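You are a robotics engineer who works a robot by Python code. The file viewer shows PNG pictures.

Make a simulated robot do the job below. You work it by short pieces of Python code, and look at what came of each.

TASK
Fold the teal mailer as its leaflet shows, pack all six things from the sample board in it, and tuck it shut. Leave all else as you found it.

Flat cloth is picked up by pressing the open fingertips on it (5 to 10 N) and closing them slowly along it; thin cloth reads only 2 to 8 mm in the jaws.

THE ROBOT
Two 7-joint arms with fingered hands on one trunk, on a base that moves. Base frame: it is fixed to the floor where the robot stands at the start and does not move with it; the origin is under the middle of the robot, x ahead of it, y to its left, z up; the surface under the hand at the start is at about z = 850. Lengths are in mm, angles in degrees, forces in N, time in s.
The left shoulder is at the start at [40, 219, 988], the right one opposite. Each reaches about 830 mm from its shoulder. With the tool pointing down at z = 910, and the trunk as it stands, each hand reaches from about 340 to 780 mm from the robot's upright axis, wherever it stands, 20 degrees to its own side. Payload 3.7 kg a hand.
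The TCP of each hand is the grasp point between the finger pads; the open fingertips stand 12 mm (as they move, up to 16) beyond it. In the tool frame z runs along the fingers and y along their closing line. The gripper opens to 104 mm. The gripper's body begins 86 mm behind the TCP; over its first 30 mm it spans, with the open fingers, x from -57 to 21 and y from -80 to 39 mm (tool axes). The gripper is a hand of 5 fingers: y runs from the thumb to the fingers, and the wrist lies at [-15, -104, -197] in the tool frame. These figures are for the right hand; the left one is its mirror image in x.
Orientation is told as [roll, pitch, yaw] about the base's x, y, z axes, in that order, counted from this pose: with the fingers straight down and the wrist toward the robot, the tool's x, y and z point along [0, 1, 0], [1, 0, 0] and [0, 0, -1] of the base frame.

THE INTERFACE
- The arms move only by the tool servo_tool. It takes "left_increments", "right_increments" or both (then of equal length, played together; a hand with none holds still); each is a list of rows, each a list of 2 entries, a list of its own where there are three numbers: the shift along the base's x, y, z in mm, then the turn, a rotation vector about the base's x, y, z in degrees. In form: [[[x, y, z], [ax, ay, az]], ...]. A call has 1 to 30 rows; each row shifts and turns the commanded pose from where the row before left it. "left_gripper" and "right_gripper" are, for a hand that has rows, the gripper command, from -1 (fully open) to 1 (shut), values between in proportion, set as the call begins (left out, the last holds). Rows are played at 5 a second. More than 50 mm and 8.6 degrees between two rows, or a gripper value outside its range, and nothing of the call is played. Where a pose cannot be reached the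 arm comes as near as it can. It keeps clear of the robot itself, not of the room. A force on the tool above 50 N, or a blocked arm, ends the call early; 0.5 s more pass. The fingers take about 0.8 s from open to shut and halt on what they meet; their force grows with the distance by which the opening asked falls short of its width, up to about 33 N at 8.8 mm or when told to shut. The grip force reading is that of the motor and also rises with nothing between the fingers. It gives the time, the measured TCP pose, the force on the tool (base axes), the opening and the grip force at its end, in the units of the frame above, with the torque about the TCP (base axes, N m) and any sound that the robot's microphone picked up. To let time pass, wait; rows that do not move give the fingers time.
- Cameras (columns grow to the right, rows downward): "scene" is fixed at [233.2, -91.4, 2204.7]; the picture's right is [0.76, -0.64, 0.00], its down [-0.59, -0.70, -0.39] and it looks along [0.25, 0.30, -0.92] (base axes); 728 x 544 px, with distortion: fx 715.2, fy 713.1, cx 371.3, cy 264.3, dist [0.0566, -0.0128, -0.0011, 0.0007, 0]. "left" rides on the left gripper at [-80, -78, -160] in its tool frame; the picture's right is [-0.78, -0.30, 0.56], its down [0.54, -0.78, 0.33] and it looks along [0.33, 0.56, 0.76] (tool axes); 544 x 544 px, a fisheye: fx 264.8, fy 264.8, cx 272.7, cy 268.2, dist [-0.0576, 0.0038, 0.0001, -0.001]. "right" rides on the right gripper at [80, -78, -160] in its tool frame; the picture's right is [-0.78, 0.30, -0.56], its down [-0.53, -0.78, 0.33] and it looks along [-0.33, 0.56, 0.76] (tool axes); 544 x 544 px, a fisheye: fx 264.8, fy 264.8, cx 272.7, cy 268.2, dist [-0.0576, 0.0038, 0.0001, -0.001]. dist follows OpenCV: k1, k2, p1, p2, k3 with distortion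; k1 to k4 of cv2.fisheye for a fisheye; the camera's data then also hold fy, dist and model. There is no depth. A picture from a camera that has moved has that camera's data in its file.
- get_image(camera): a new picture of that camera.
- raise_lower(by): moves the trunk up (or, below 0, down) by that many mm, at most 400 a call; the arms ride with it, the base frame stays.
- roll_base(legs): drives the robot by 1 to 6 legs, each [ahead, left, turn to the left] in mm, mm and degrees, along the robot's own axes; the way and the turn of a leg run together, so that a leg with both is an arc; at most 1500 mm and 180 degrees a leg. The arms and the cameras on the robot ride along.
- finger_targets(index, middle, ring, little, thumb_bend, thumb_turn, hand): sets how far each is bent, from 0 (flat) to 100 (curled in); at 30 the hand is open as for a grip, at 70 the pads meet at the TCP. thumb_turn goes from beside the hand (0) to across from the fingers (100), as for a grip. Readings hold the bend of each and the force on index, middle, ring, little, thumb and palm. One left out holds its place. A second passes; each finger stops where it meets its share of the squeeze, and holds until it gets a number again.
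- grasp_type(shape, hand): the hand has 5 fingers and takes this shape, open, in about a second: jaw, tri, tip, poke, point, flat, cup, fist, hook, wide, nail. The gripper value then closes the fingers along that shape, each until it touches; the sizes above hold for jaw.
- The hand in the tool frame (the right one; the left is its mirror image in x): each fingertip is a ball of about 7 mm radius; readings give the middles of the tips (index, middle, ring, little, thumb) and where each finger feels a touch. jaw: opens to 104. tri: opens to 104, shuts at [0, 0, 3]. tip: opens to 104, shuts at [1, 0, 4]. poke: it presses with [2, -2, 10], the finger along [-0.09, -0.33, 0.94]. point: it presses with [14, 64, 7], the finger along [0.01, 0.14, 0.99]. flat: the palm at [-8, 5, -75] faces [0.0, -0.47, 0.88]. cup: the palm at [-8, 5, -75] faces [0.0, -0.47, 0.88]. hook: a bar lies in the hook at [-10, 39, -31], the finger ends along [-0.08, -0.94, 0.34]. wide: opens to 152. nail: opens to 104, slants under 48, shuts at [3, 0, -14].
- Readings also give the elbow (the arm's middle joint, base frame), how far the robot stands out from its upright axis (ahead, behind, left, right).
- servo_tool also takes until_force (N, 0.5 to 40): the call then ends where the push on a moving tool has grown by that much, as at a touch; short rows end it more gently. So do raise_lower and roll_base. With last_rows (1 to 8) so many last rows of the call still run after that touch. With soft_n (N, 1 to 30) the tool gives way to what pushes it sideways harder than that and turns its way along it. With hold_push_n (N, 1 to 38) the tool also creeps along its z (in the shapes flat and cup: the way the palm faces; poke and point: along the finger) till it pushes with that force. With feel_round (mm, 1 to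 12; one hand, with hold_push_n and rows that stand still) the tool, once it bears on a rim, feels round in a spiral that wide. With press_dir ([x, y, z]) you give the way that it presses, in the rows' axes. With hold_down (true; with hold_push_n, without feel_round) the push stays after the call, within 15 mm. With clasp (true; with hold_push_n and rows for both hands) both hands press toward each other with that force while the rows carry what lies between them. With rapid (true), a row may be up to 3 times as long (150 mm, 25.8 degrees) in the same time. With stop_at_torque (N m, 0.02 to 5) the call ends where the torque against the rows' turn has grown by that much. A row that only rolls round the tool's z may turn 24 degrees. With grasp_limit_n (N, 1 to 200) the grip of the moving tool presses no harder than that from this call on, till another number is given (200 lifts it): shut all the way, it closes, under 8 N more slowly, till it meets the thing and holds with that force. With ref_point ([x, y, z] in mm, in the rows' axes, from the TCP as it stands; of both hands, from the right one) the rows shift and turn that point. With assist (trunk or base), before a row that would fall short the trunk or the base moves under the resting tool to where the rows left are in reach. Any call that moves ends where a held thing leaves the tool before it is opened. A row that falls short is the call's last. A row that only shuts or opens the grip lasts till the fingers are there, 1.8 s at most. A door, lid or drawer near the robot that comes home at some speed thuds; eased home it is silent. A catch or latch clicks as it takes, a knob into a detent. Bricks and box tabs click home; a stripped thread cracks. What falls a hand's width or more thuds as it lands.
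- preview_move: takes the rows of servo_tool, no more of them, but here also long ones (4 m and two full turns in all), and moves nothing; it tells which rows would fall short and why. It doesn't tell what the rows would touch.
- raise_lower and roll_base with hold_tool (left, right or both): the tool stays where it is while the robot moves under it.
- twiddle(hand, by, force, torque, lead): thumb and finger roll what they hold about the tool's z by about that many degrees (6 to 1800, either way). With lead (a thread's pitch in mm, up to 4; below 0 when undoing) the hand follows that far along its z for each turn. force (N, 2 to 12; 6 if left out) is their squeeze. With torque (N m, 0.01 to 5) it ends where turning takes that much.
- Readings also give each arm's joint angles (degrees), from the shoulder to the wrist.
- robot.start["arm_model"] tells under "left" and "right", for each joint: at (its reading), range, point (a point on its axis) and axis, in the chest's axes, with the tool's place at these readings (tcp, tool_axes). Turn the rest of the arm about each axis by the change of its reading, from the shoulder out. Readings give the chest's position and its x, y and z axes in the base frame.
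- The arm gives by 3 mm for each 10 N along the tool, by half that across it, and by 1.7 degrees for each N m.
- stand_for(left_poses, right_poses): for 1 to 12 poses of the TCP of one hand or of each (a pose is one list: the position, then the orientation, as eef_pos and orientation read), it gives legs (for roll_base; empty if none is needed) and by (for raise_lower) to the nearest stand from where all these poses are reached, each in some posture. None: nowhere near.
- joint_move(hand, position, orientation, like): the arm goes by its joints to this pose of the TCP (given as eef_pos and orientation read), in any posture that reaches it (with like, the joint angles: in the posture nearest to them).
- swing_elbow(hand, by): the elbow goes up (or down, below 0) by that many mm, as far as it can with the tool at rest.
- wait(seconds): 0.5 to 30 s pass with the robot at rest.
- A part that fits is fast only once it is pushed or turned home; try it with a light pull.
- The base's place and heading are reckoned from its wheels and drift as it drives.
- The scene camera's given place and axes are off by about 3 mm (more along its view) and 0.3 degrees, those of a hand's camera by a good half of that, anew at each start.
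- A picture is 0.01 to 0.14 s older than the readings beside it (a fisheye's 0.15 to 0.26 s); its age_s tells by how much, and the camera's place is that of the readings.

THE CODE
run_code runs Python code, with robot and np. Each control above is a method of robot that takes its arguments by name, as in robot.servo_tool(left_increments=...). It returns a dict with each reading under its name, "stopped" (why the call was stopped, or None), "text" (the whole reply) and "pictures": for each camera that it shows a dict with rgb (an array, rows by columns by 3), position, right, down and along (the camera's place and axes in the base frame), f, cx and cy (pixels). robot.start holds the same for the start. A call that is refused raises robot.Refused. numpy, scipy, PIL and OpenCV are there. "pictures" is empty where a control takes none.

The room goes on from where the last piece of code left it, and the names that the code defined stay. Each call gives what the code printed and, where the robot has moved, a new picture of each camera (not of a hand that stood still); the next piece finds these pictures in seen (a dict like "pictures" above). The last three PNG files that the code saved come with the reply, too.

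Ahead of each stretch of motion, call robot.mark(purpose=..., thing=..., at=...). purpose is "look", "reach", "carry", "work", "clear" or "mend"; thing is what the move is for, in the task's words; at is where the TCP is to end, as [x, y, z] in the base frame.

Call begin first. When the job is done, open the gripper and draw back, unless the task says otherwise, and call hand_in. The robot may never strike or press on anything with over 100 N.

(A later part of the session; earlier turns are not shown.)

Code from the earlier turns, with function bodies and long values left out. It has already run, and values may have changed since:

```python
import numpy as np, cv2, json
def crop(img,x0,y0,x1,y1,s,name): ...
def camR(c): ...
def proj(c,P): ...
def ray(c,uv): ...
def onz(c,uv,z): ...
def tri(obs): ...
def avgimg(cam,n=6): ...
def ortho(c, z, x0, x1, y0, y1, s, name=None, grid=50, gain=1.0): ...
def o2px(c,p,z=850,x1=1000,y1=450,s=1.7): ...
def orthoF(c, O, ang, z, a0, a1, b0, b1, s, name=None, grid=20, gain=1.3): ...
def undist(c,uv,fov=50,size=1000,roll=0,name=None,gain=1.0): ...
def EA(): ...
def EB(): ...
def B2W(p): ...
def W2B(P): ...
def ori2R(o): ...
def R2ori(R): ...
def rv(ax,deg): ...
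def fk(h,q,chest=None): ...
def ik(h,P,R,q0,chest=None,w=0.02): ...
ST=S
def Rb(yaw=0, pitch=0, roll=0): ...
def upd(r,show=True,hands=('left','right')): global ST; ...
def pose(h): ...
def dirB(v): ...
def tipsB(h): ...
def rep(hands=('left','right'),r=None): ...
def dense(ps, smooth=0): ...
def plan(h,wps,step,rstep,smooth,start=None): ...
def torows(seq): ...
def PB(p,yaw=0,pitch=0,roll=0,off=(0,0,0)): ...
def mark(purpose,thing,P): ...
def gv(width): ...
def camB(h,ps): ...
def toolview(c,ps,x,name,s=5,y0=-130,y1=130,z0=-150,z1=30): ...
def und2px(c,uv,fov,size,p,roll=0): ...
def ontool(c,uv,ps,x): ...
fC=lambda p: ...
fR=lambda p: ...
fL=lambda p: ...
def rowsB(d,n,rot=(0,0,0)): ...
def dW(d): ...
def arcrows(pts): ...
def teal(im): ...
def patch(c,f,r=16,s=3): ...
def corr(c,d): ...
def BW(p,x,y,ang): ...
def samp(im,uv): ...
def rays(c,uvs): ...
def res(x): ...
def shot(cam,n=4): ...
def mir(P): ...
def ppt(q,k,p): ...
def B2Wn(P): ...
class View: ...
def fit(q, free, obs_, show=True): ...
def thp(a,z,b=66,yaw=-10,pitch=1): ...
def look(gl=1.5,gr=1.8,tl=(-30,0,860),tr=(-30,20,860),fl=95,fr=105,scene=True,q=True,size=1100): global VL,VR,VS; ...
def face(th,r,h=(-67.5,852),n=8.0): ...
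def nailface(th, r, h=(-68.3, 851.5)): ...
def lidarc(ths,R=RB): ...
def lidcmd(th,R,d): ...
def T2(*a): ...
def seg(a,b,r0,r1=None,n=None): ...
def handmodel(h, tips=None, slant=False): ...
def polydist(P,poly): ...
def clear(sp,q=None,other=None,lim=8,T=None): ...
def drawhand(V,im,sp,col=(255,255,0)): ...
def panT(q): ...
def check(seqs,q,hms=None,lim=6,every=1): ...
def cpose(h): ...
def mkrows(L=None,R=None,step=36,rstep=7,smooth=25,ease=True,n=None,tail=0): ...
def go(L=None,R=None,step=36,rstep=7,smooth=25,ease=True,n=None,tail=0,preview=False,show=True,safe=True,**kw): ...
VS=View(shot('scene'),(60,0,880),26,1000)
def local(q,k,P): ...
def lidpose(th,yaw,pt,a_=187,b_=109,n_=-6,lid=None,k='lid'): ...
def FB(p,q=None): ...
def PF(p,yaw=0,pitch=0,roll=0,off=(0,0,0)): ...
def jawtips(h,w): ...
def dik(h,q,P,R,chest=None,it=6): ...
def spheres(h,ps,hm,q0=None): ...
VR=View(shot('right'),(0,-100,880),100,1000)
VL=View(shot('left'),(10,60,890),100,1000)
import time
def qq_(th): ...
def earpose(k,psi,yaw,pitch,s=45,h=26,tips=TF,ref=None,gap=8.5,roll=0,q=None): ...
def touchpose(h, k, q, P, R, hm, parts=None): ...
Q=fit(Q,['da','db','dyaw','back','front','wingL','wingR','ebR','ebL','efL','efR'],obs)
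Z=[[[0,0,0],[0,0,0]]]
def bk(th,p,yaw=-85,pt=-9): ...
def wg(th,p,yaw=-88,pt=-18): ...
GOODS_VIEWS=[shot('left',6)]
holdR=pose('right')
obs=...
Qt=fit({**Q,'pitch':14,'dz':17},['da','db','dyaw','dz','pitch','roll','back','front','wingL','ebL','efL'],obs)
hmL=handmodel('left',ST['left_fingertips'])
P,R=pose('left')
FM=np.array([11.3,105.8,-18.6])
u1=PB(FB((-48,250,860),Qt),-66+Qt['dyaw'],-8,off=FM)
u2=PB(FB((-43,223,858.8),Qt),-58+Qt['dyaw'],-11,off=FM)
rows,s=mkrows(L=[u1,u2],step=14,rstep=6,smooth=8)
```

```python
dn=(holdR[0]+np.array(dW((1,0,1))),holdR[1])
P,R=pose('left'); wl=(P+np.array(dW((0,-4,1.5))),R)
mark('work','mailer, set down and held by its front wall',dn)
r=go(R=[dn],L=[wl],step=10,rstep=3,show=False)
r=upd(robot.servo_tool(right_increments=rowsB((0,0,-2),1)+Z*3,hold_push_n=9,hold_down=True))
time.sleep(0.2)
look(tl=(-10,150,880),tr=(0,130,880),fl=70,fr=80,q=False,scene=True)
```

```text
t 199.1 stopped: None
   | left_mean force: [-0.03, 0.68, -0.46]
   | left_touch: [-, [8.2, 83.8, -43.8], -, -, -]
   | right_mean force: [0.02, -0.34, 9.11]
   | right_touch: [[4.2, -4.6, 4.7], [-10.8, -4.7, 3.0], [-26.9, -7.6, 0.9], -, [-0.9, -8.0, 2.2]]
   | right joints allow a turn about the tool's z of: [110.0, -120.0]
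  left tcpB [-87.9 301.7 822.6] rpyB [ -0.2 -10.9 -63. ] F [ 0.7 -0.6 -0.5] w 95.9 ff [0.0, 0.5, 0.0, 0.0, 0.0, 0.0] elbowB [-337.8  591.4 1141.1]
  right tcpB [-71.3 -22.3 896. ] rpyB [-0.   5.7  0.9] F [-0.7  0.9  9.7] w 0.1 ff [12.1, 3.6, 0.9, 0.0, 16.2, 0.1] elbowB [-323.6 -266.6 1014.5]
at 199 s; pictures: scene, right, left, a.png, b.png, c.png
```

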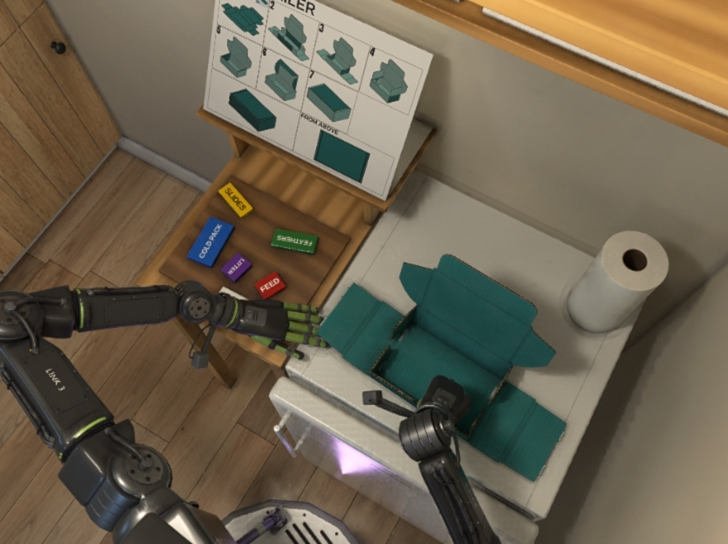

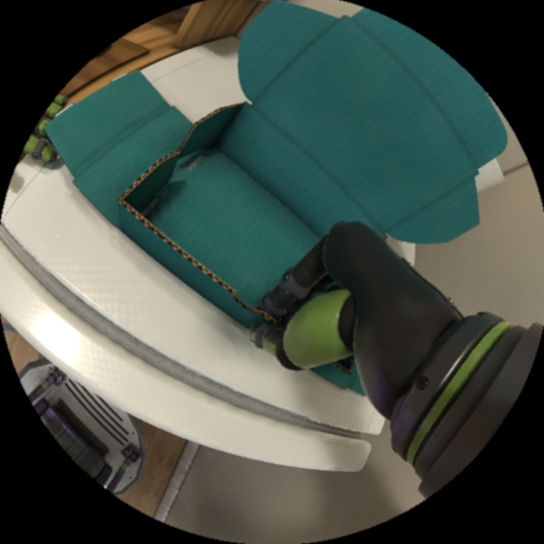

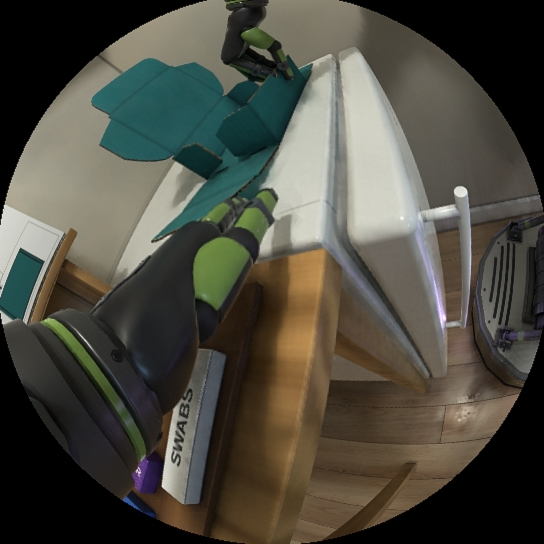

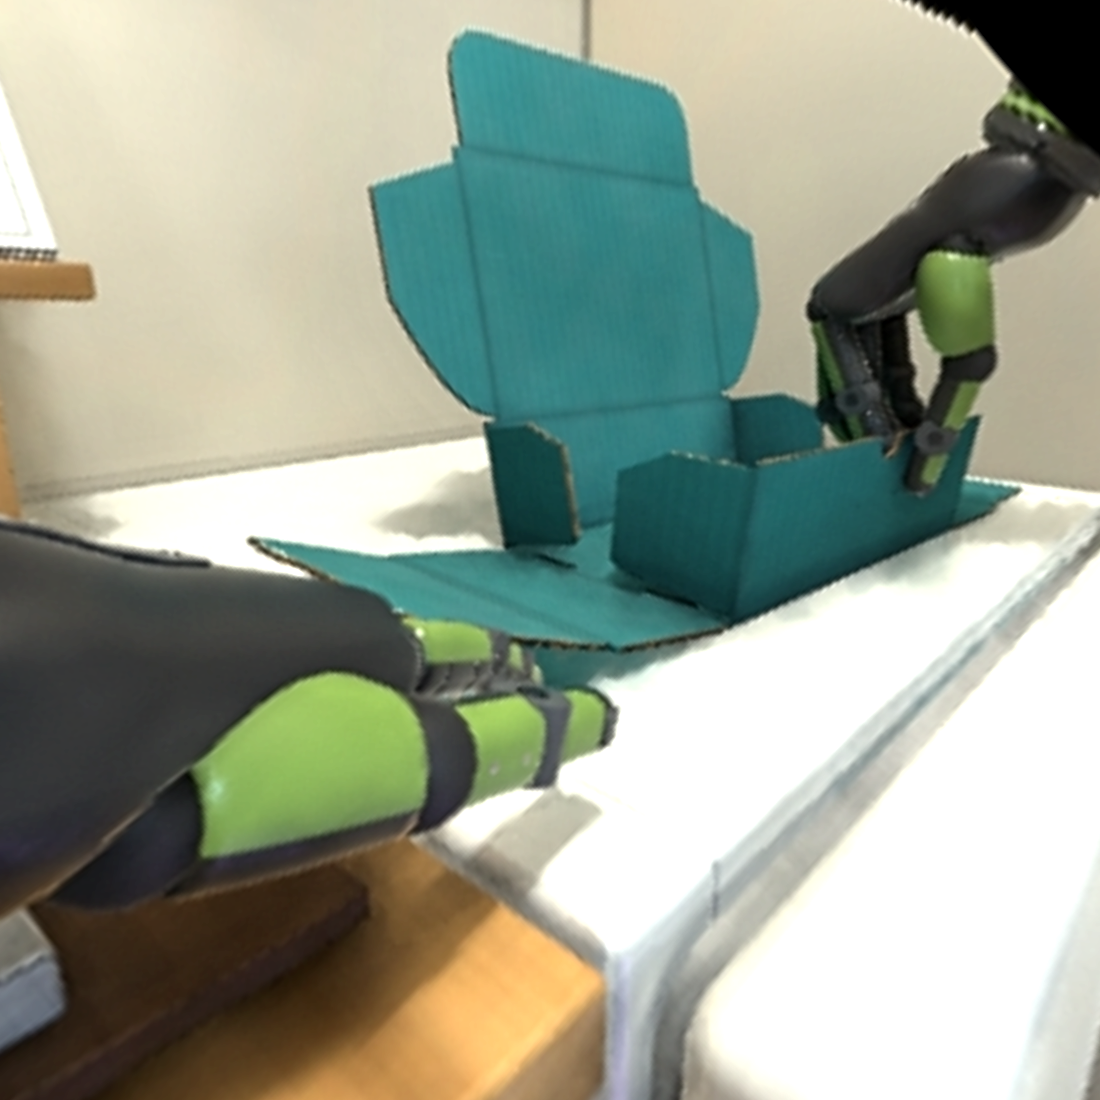

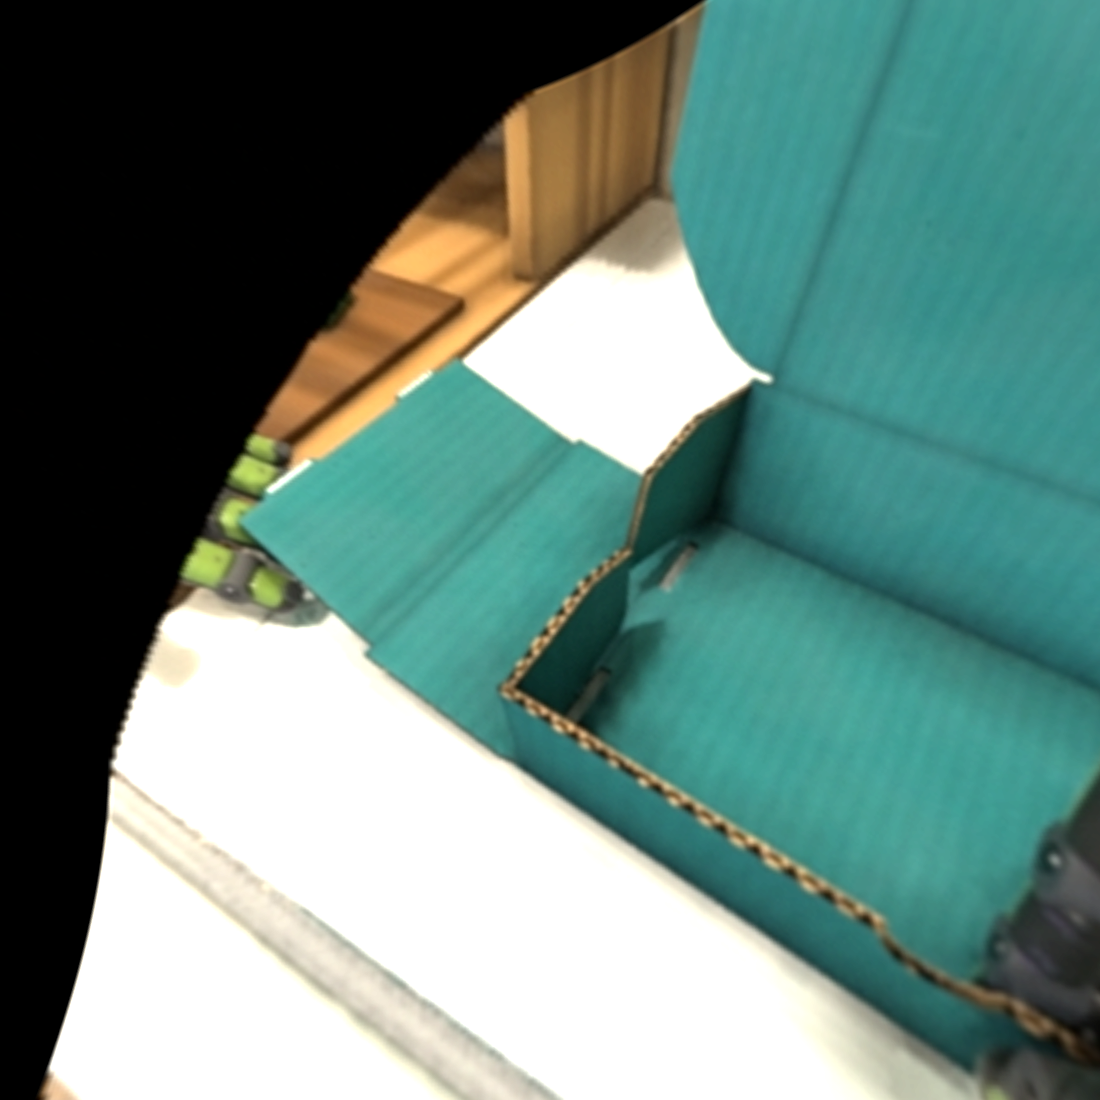

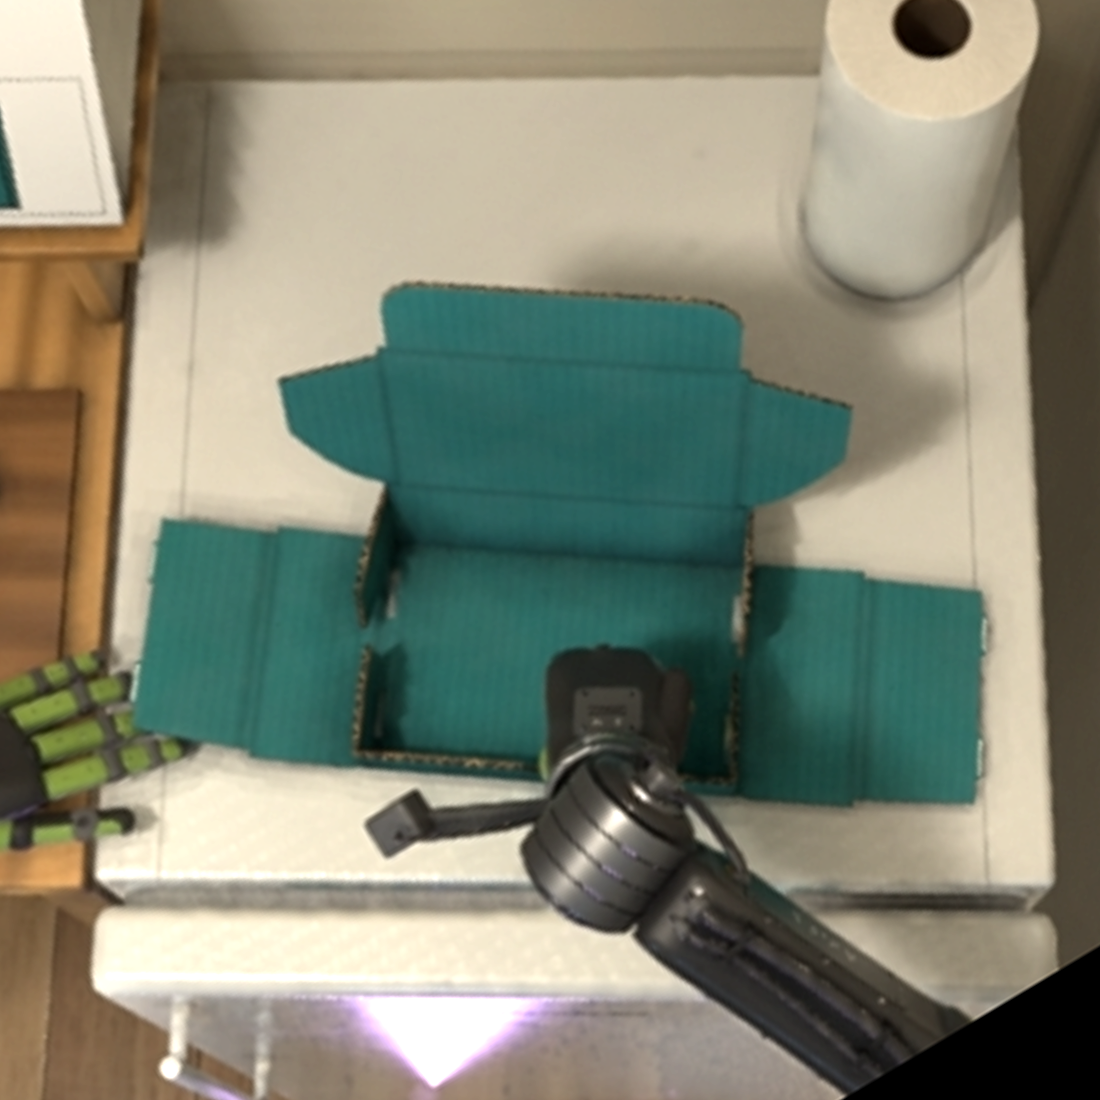

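```python
obs=[(VS,(133,727),'inL',(-63.5,241.5,1.5)),(VS,(162,519),'inL',(63.5,241.5,1.5)),(VS,(248,756),'sideL',(-69,172,1.5)),(VS,(278,527),'sideL',(69,172,1.5)),(VS,(865,572),'sideR',(69,-172,1.5)),(VS,(982,591),'inR',(63.5,-241.5,1.5)),(VS,(976,802),'inR',(-63.5,-241.5,1.5)),
(VS,(852,408),'wingR',(243.5,-152.5)),(VS,(279,381),'wingL',(243.5,152.5)),(VS,(355,755),'front',(-133.3,104)),(VS,(737,782),'front',(-133.3,-104)),
(VL,(250,541),'inL',(63.5,241.5,0)),(VL,(614,648),'sideL',(-69,172,0)),(VL,(754,465),'front',(-133.3,104)),(VL,(617,472),'efL',(-115,169)),(VL,(563,446),'ebL',(116,169)),(VL,(486,423),'back',(133.5,104)),(VL,(370,188),'wingL',(243.5,152.5)),(VL,(977,416),'front',(-133.3,-104)),(VL,(732,623),'floor',(-69,105)),
(VR,(506,690),'front',(-133.3,104)),(VR,(240,521),'inL',(-63.5,241.5,1.5)),(VR,(366,655),'sideL',(-69,172,1.5)),(VR,(460,359),'inL',(63.5,241.5,1.5)),(VR,(752,381),'back',(133.5,104)),(VR,(579,440),'sideL',(69,172,1.5))]
Q=fit({**Q,'sideL':10,'ridgeL':3},['da','db','dyaw','back','front','wingL','ebL','efL','sideL','ridgeL','roll','dz'],obs)
print([local(Q,'inL',t).round(1) for t in tipsB('left')[:3]])
VR.img('b.png',Q)
```

```text
{'da': np.float64(-2.2), 'db': np.float64(-6.2), 'dyaw': np.float64(-4.1), 'back': np.float64(77.4), 'front': np.float64(84.1), 'wingL': np.float64(5.5), 'ebL': np.float64(81.0), 'efL': np.float64(87.2), 'sideL': np.float64(8.4), 'ridgeL': np.float64(10.8), 'roll': np.float64(0.0), 'dz': np.float64(-1.3)} res [ 0.9  1.   1.4  0.5  2.1  0.9  1.3  1.3 -1.3 -0.3 -0.6 -0.6 -1.1 -0.4  0.3 -0.3  0.5 -0.   0.8  0.3 -1.2 -0.4  0.  -0.9  0.6 -0.4  1.1 -0.9 -0.1 -0.1  0.7
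  0.5  0.6  0.1 -0.5 -0.4 -0.2  0.3 -0.2  0.7 -0.8 -1.7 -0.8  0.5  1.4 -1.3 -1.1  0.1  0.2 -0.6 -0.2  0.4]
[array([-71.1, 217.6, -10.8]), array([-47. , 219.1, -16.4]), array([-32.9, 236.9, -17.7])]
at 199 s; pictures: b.png
```

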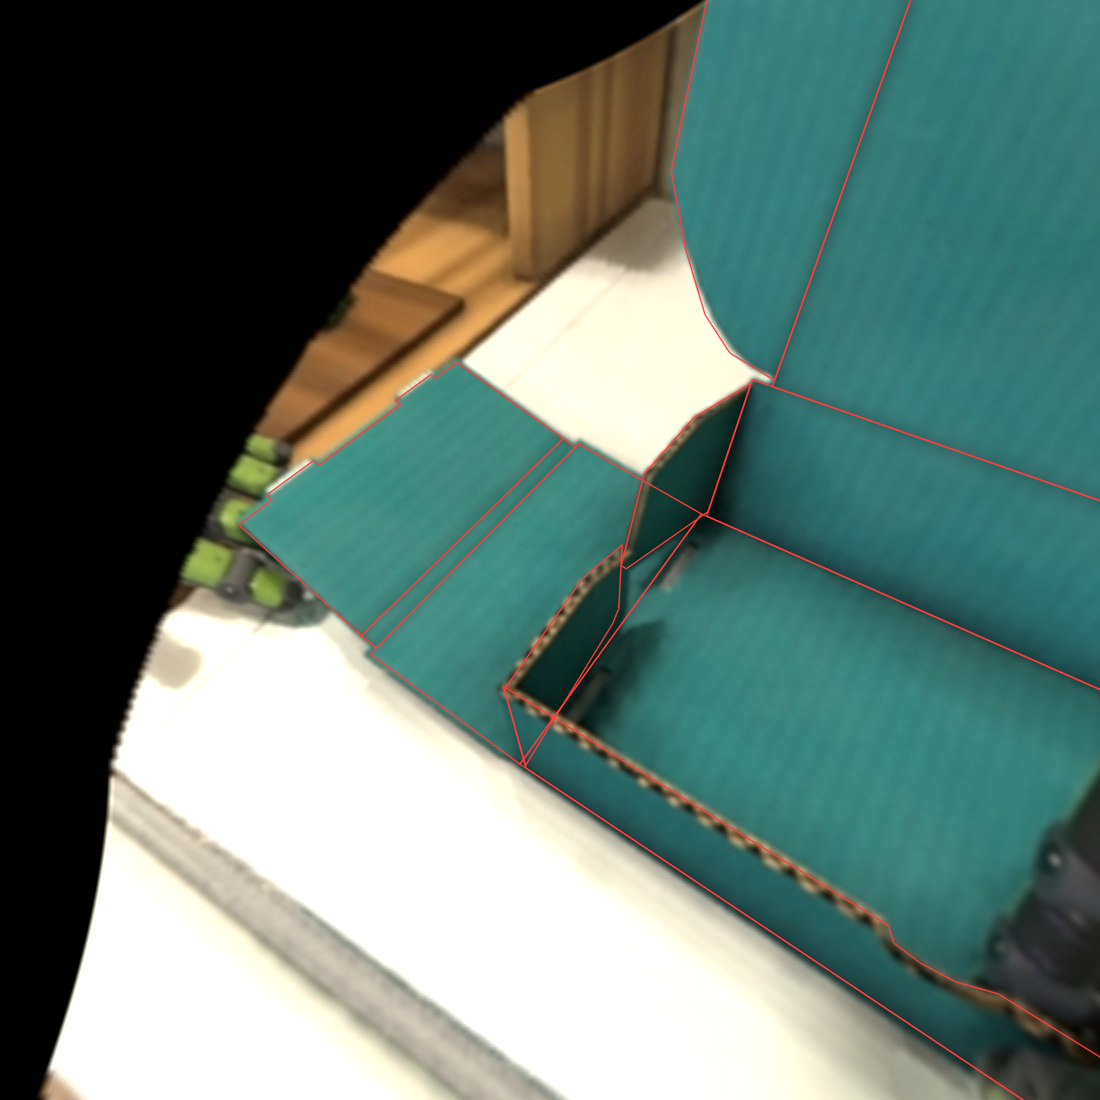

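```python
Q.update(dz=0,roll=0,ridgeL=5.4,inL=5.4)
def sq(side,t1,t2,t3,q=None): return {**(q or Q),'side'+side:t1,'ridge'+side:t2,'in'+side:t3}
keys=[(18,10,10,(-45,220,-15),-62,-14),(30,15,14,(-42,222,-13),-68,-17),(42,16,15,(-38,224,-13),-75,-18),(54,16,15,(-34,226,-13),-82,-17),(66,16,15,(-30,228,-13),-88,-15)]
wp=[PB(ppt(sq('L',a,b,c),'inL',p),y+Q['dyaw'],pt,off=FM) for a,b,c,p,y,pt in keys]
q0=np.array(ST['left_joint angles'],float); spR=spheres('right',pose('right'),handmodel('right'),np.array(ST['right_joint angles'],float))
for (a,b,c,*_),w in zip(keys,wp):
    print(a,W2B(w[0]+w[1]@FM).round(),clear(spheres('left',w,hmL,q0),sq('L',a,b,c),spR,lim=8),q0.round())
```

```text
18 [-32. 213. 888.] index/inL:3 indextip/inL:4 middletip/inL:6 [ 47.  97. -73. 115. 136. -26. -67.]
30 [-30. 198. 919.] index/inL:6 indextip/inL:5 middletip/inL:5 [ 50.  95. -71. 111. 140. -34. -72.]
42 [-27. 181. 940.] middletip/inL:5 [ 53.  90. -67. 106. 139. -44. -72.]
54 [-24. 160. 957.] middletip/inL:4 [ 57.  83. -64. 100. 135. -55. -69.]
66 [-22. 137. 968.] middletip/inL:5 [ 61.  76. -62.  95. 129. -64. -66.]
at 199 s; pictures: none, as the robot has not moved
```

```python
mark('work','left side wall of the mailer',wp[-1])
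r=go(L=wp,step=12,rstep=4,smooth=8,tail=2); rep(('right',))
time.sleep(0.2)
look(tl=(0,110,920),tr=(0,120,910),fl=75,fr=80,q=False,scene=True)
```

```text
t 202.7 stopped: None
   | left_mean force: [-0.18, 0.46, 0.04]
   | left_touch: [-, [7.9, 116.0, -21.7], -, -, -]
   | right_mean force: [-0.09, -0.55, 9.3]
   | right_touch: [[3.5, -4.1, 3.6], [-11.2, -5.8, 2.9], [-26.7, -8.0, 1.6], -, [-0.6, -8.0, 0.9]]
   | left joints allow a turn about the tool's z of: [130.0, -200.0]
  left tcpB [-28.5 234.8 924.2] rpyB [  0.1 -14.8 -91.4] F [0.1 1.1 0. ] w 0.0 ff [0.1, 0.7, 0.0, 0.0, 0.1, 0.0] elbowB [-258.7  547.2 1091.1]
t 202.7 stopped: None
   | left_mean force: [-0.18, 0.46, 0.04]
   | left_touch: [-, [7.9, 116.0, -21.7], -, -, -]
   | right_mean force: [-0.09, -0.55, 9.3]
   | right_touch: [[3.5, -4.1, 3.6], [-11.2, -5.8, 2.9], [-26.7, -8.0, 1.6], -, [-0.6, -8.0, 0.9]]
   | left joints allow a turn about the tool's z of: [130.0, -200.0]
  right tcpB [-70.8 -22.2 894.5] rpyB [-0.   5.7  0.9] F [ 0.2 -0.2  9.1] w 0.1 ff [12.5, 3.8, 0.8, 0.0, 16.3, 0.1] elbowB [-323.6 -266.6 1014.5]
at 203 s; pictures: scene, left, a.png, b.png, c.png
```

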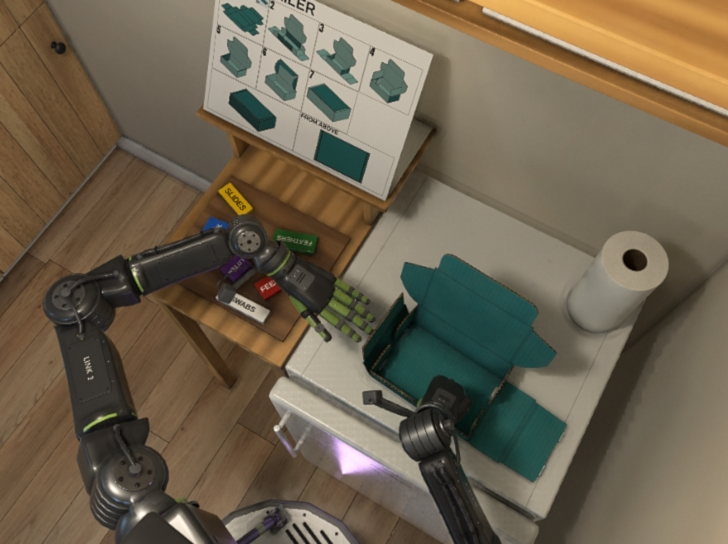

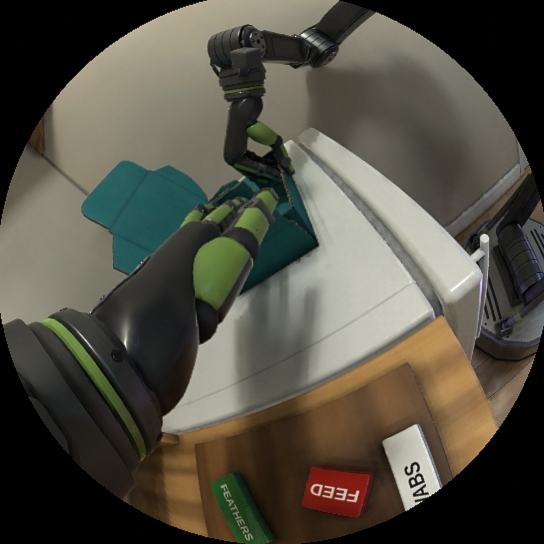

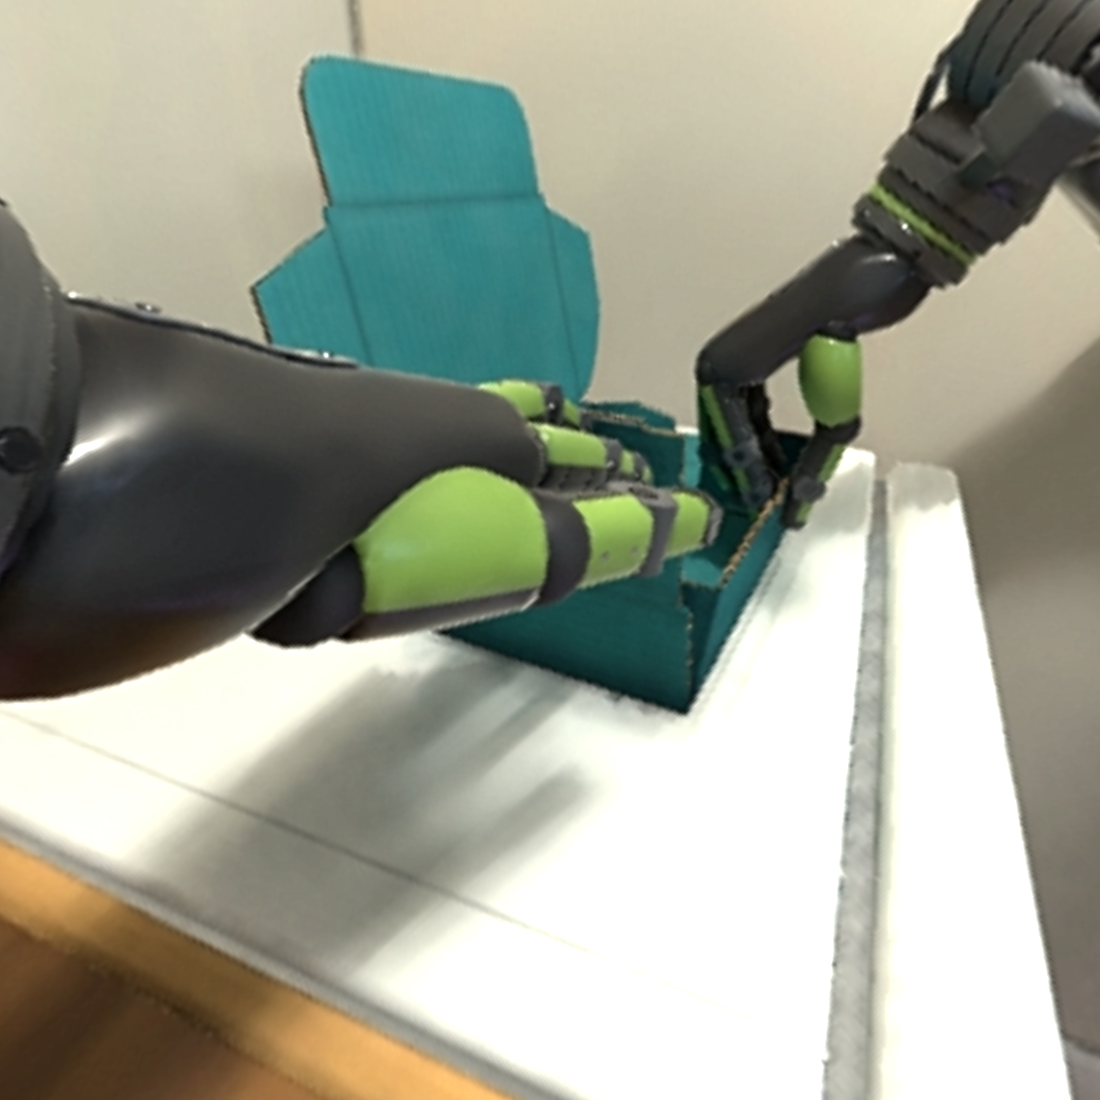

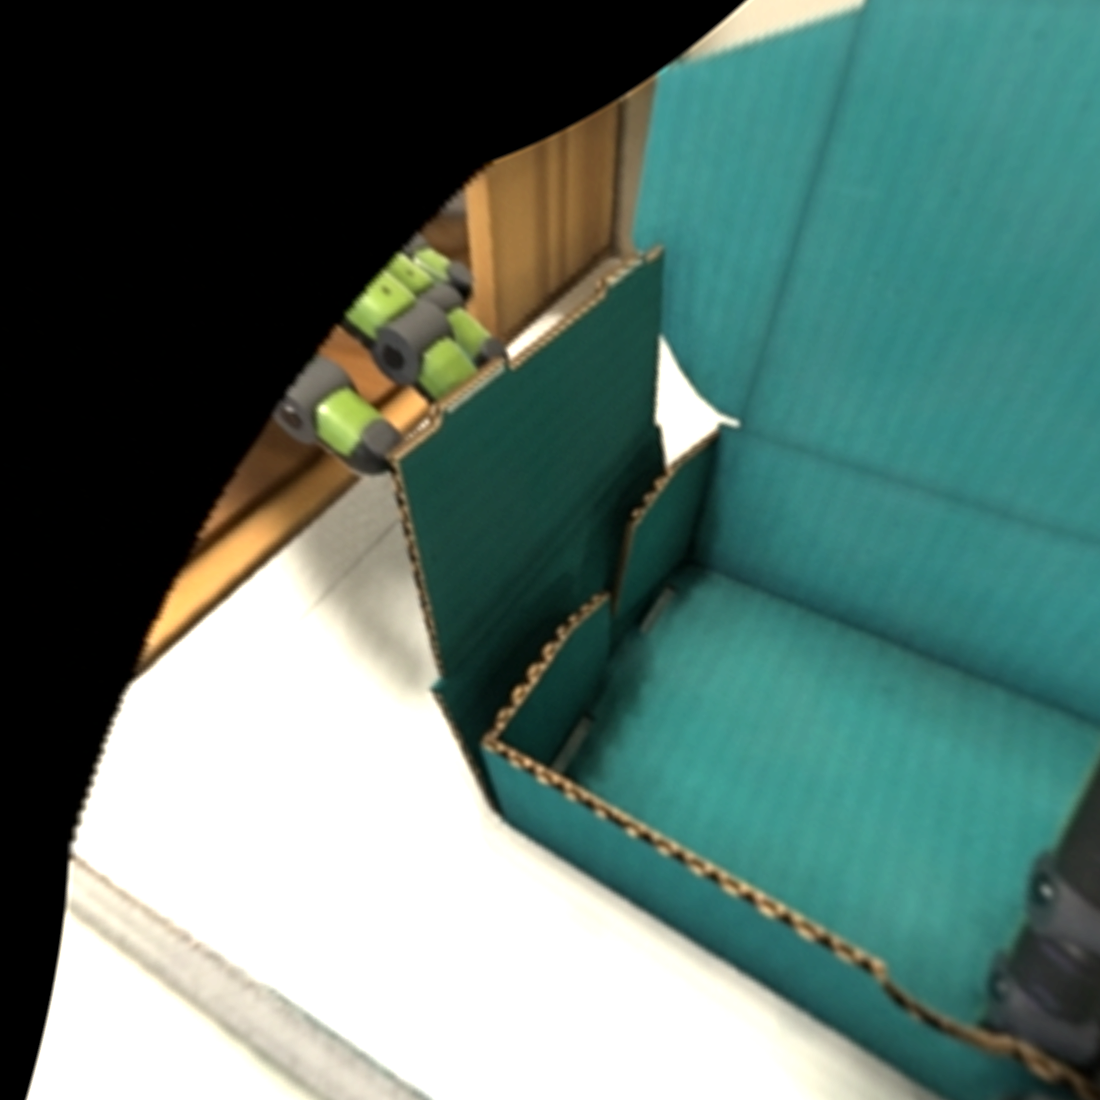

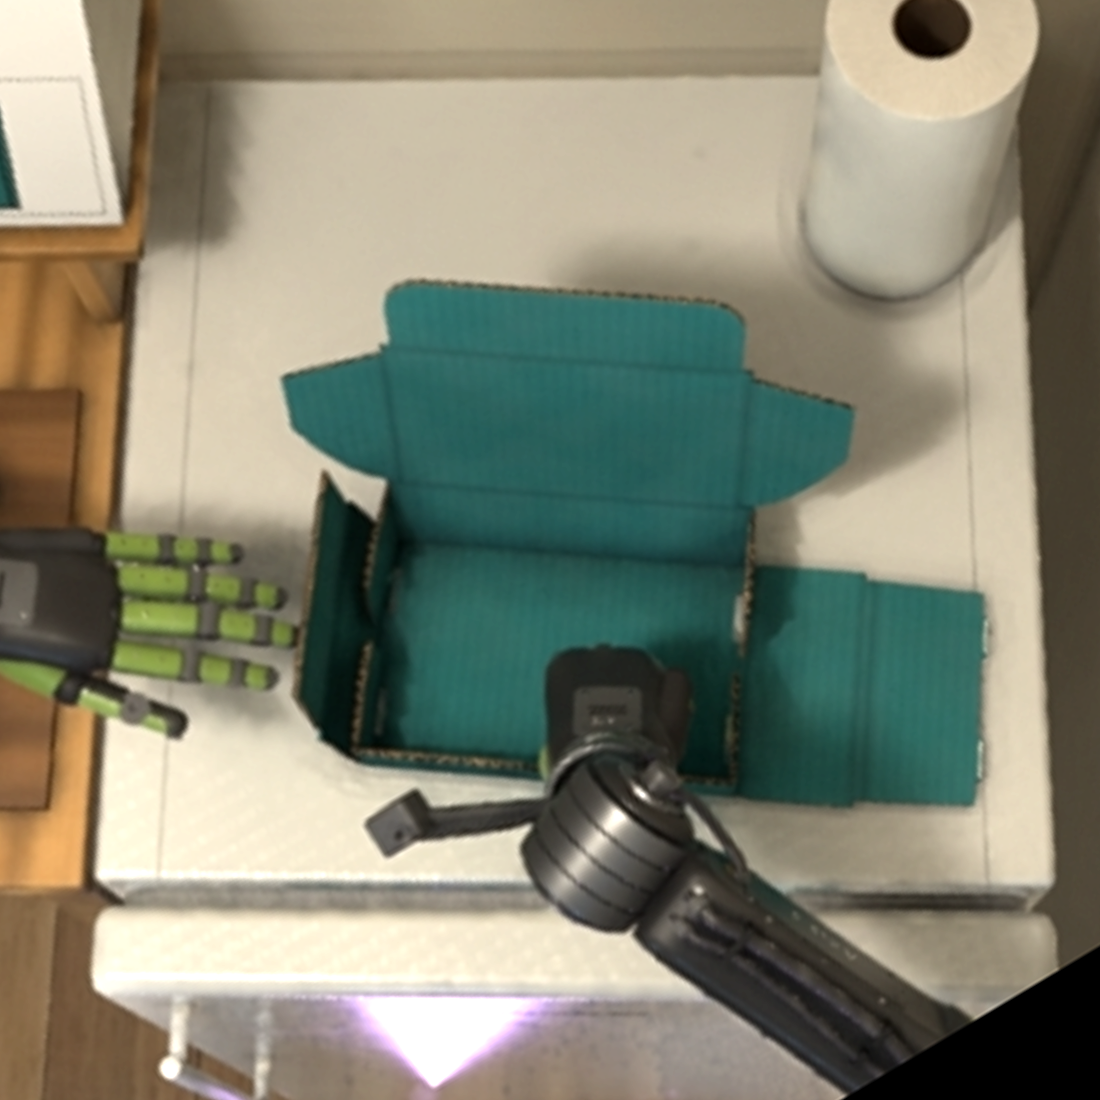

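```python
obs=[(VS,(294,697),'inL',(-63.5,241.5)),(VS,(325,472),'inL',(63.5,241.5)),(VS,(320,740),'sideL',(-69,172)),(VS,(866,573),'sideR',(69,-172,1.5)),(VS,(984,592),'inR',(63.5,-241.5,1.5)),(VS,(977,804),'inR',(-63.5,-241.5,1.5)),
(VS,(854,408),'wingR',(243.5,-152.5)),(VS,(282,377),'wingL',(243.5,152.5)),(VS,(356,752),'front',(-133.3,104)),(VS,(738,782),'front',(-133.3,-104)),
(VL,(681,437),'inL',(-63.5,241.5)),(VL,(690,613),'sideL',(-69,172)),(VL,(720,587),'front',(-133.3,104)),(VL,(253,287),'wingL',(243.5,152.5)),(VL,(688,711),'floor',(-69,106)),
(VR,(487,741),'front',(-133.3,104)),(VR,(394,460),'inL',(-63.5,241.5)),(VR,(434,689),'sideL',(-69,172)),(VR,(661,249),'inL',(63.5,241.5)),(VR,(718,425),'back',(133.5,104)),(VR,(633,518),'ebL',(116,169)),(VR,(607,595),'efL',(-115,169)),(VR,(498,812),'floor',(-69,106))]
Q=fit(sq('L',66,15,15),['da','db','dyaw','back','front','wingL','ebL','efL','sideL','ridgeL','inL'],obs)
print([local(Q,'inL',t).round(1) for t in tipsB('left')[:3]])
GOODS_VIEWS.append(shot('left',6))
mark('work','left side wall of the mailer',pose('left')[0])
r=upd(robot.grasp_type(shape='wide',hand='left'))
print(ST['left_fingertips'])
time.sleep(1.0)
look(tl=(0,110,920),tr=(0,120,910),fl=85,fr=80,q=True,scene=False)
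```

```text
{'da': np.float64(-2.6), 'db': np.float64(-6.8), 'dyaw': np.float64(-4.4), 'back': np.float64(76.7), 'front': np.float64(84.1), 'wingL': np.float64(7.4), 'ebL': np.float64(85.7), 'efL': np.float64(90.0), 'sideL': np.float64(73.7), 'ridgeL': np.float64(-27.4), 'inL': np.float64(44.7)} res [ 0.9  1.6  0.3  1.   0.7  0.3 -1.1 -0.1 -0.8 -0.3 -1.2 -0.3  0.8 -0.8  0.1  0.3  0.3  0.8 -1.5 -0.2  1.  -0.7 -2.4 -0.1 -1.  -0.3 -1.  -0.1 -1.1 -0.4 -1.1
 -0.9 -0.8 -0.5 -0.  -2.1 -0.1 -0.4  0.8 -0.8 -0.8  1.   0.5 -0.7  1.8  3.8]
[array([-52.1, 232.7, -21.7]), array([-28.6, 234.1, -12.4]), array([ -8.3, 231.6, -22.9])]
t 203.6 stopped: None
   | left_touch: [-, [9.5, 94.9, -29.5], -, -, -]
   | right_touch: [[4.7, -3.8, 3.2], [-11.4, -6.1, 3.1], [-26.3, -7.8, 0.8], -, [-0.5, -7.8, 2.0]]
  left tcpB [-27.7 235.2 924.6] rpyB [  0.1 -14.9 -91.4] F [0.3 0.6 0.3] w 127.1 ff [0.0, 0.5, 0.0, 0.0, 0.1, 0.1] elbowB [-256.7  544.4 1086.4]
  right tcpB [-70.8 -22.2 894.5] rpyB [-0.   5.7  0.9] F [-0.  -0.3  9. ] w 0.1 ff [12.6, 3.8, 0.7, 0.0, 16.3, 0.1] elbowB [-323.6 -266.6 1014.5]
[[-6.3, 82.9, -14.4], [11.2, 86.6, -12.9], [28.2, 85.8, -16.7], [46.9, 77.8, -37.9], [-12.7, -75.5, -9.1]]
at 204 s; pictures: scene, left, a.png, b.png
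```

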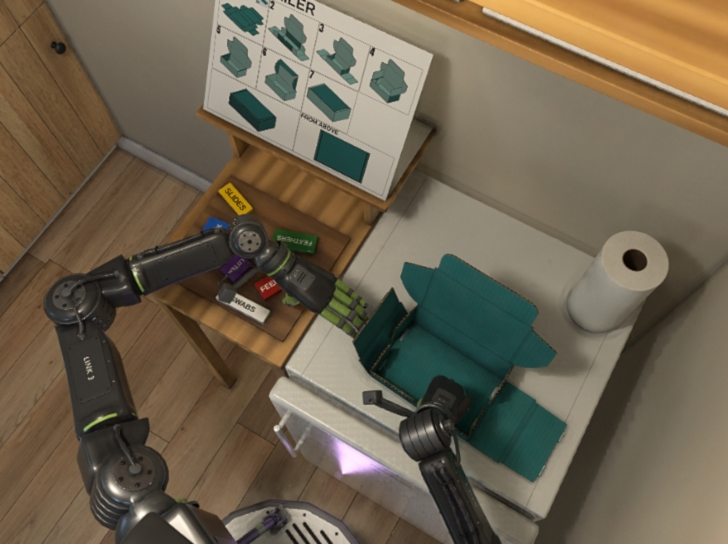

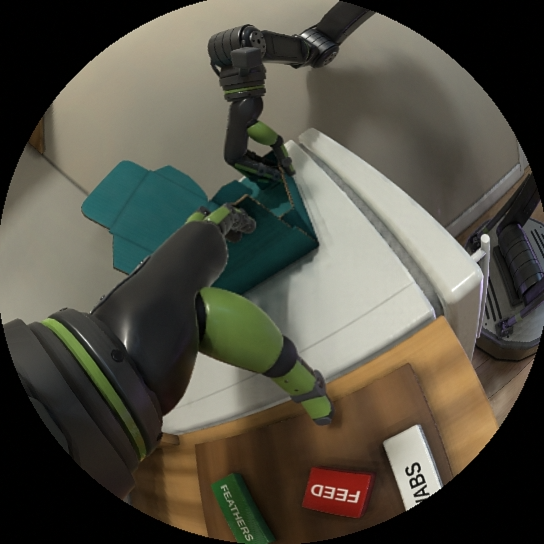

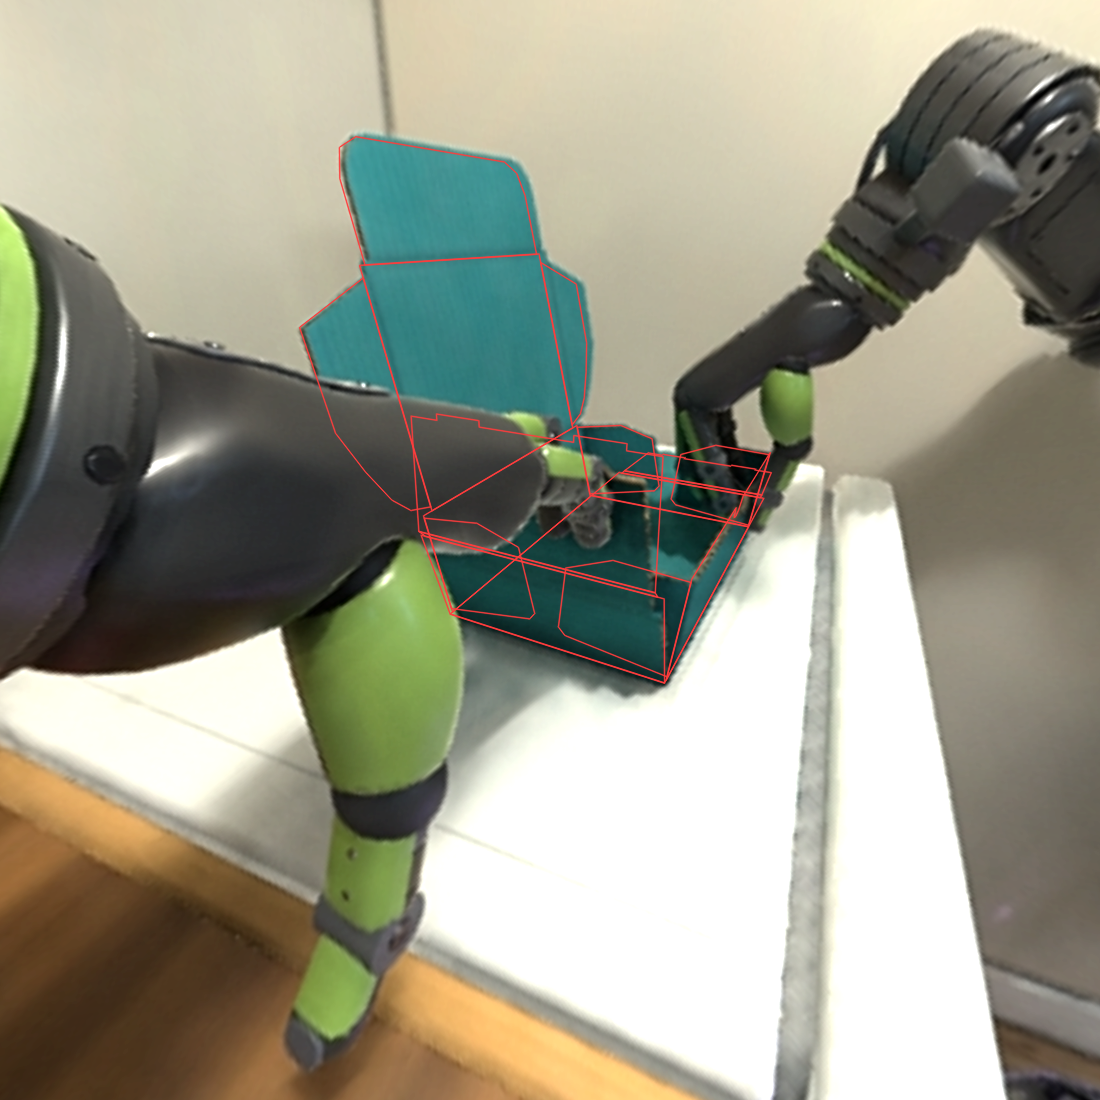

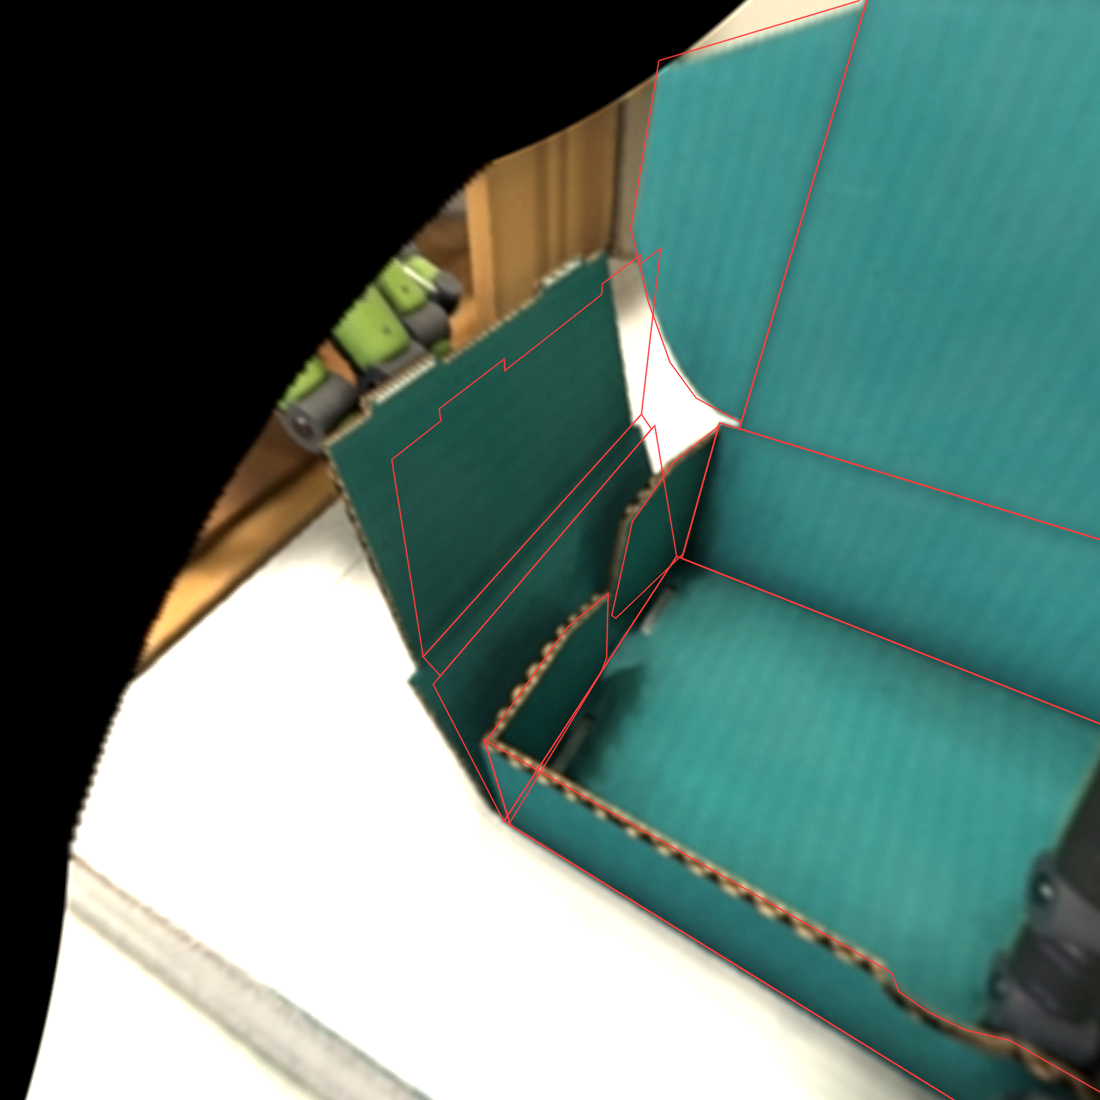

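```python
mark('work','front wall of the mailer, held upright',pose('right')[0]+np.array(dW((3.5,0,0))))
r=upd(robot.servo_tool(right_increments=rowsB((3.5,0,0),2)+Z*1,hold_push_n=10,hold_down=True))
print(ST['left_fingertips'])
Q['front']=89
MW=np.array(ST['left_fingertips'][1]); hmW=handmodel('left')
keys=[(76,9,9,(-28,222,-14),-88,-19),(90,12,12,(-27,225,-11),-88,-24),(92,28,18,(-26,226,-10),-88,-25),(92,48,22,(-25,226,-10),-88,-21)]
wp=[PB(ppt(sq('L',a,b,c),'inL',p),y+Q['dyaw'],pt,off=MW) for a,b,c,p,y,pt in keys]
q0=np.array(ST['left_joint angles'],float); spR=spheres('right',pose('right'),handmodel('right'),np.array(ST['right_joint angles'],float))
print(tipsB('left')[1])
for (a,b,c,*_),w in zip(keys,wp):
    print(a,b,c,W2B(w[0]+w[1]@MW).round(),clear(spheres('left',w,hmW,q0),sq('L',a,b,c),spR,lim=8),q0.round())
```

```text
t 204.6 stopped: None
   | left_touch: [-, [11.1, 94.3, -30.4], -, -, -]
   | right_touch: [[8.4, -3.9, 3.8], [-11.2, -7.0, 2.0], [-26.2, -8.3, 0.0], -, [-1.1, -7.9, 1.8]]
   | right joints allow a turn about the tool's z of: [110.0, -120.0]
  left tcpB [-28.  234.9 924.7] rpyB [  0.1 -14.8 -91.6] F [-0.5  0.5  0.2] w 152.0 ff [0.1, 0.6, 0.0, 0.1, 0.0, 0.0] elbowB [-256.7  544.4 1086.4]
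  right tcpB [-67.6 -25.5 894.4] rpyB [-0.1  5.9  0.8] F [-2.5 -2.4 11.1] w 0.1 ff [12.5, 3.0, 0.9, 0.0, 17.6, 0.0] elbowB [-322.7 -264.7 1013.9]
[[-6.4, 81.5, -14.4], [11.9, 83.0, -12.9], [28.2, 82.1, -17.6], [45.8, 78.1, -37.8], [-0.3, -82.8, -14.9]]
[-18.3 157.6 958.4]
76 9 9 [-20. 129. 966.] indextip/inL:7 middletip/inL:6 [ 61.  73. -62.  95. 131. -60. -66.]
90 12 12 [-22.  91. 970.] indextip/inL:4 middletip/inL:3 ringtip/inL:7 [ 59.  69. -61.  96. 133. -55. -67.]
92 28 18 [-23.  67. 962.] indextip/inL:3 middletip/inL:2 ringtip/inL:7 [ 58.  66. -62.  96. 131. -52. -66.]
92 48 22 [-23.  52. 945.] indextip/inL:3 middletip/inL:1 ringtip/inL:6 [ 61.  64. -65.  97. 125. -51. -60.]
at 205 s; pictures: scene, right
```

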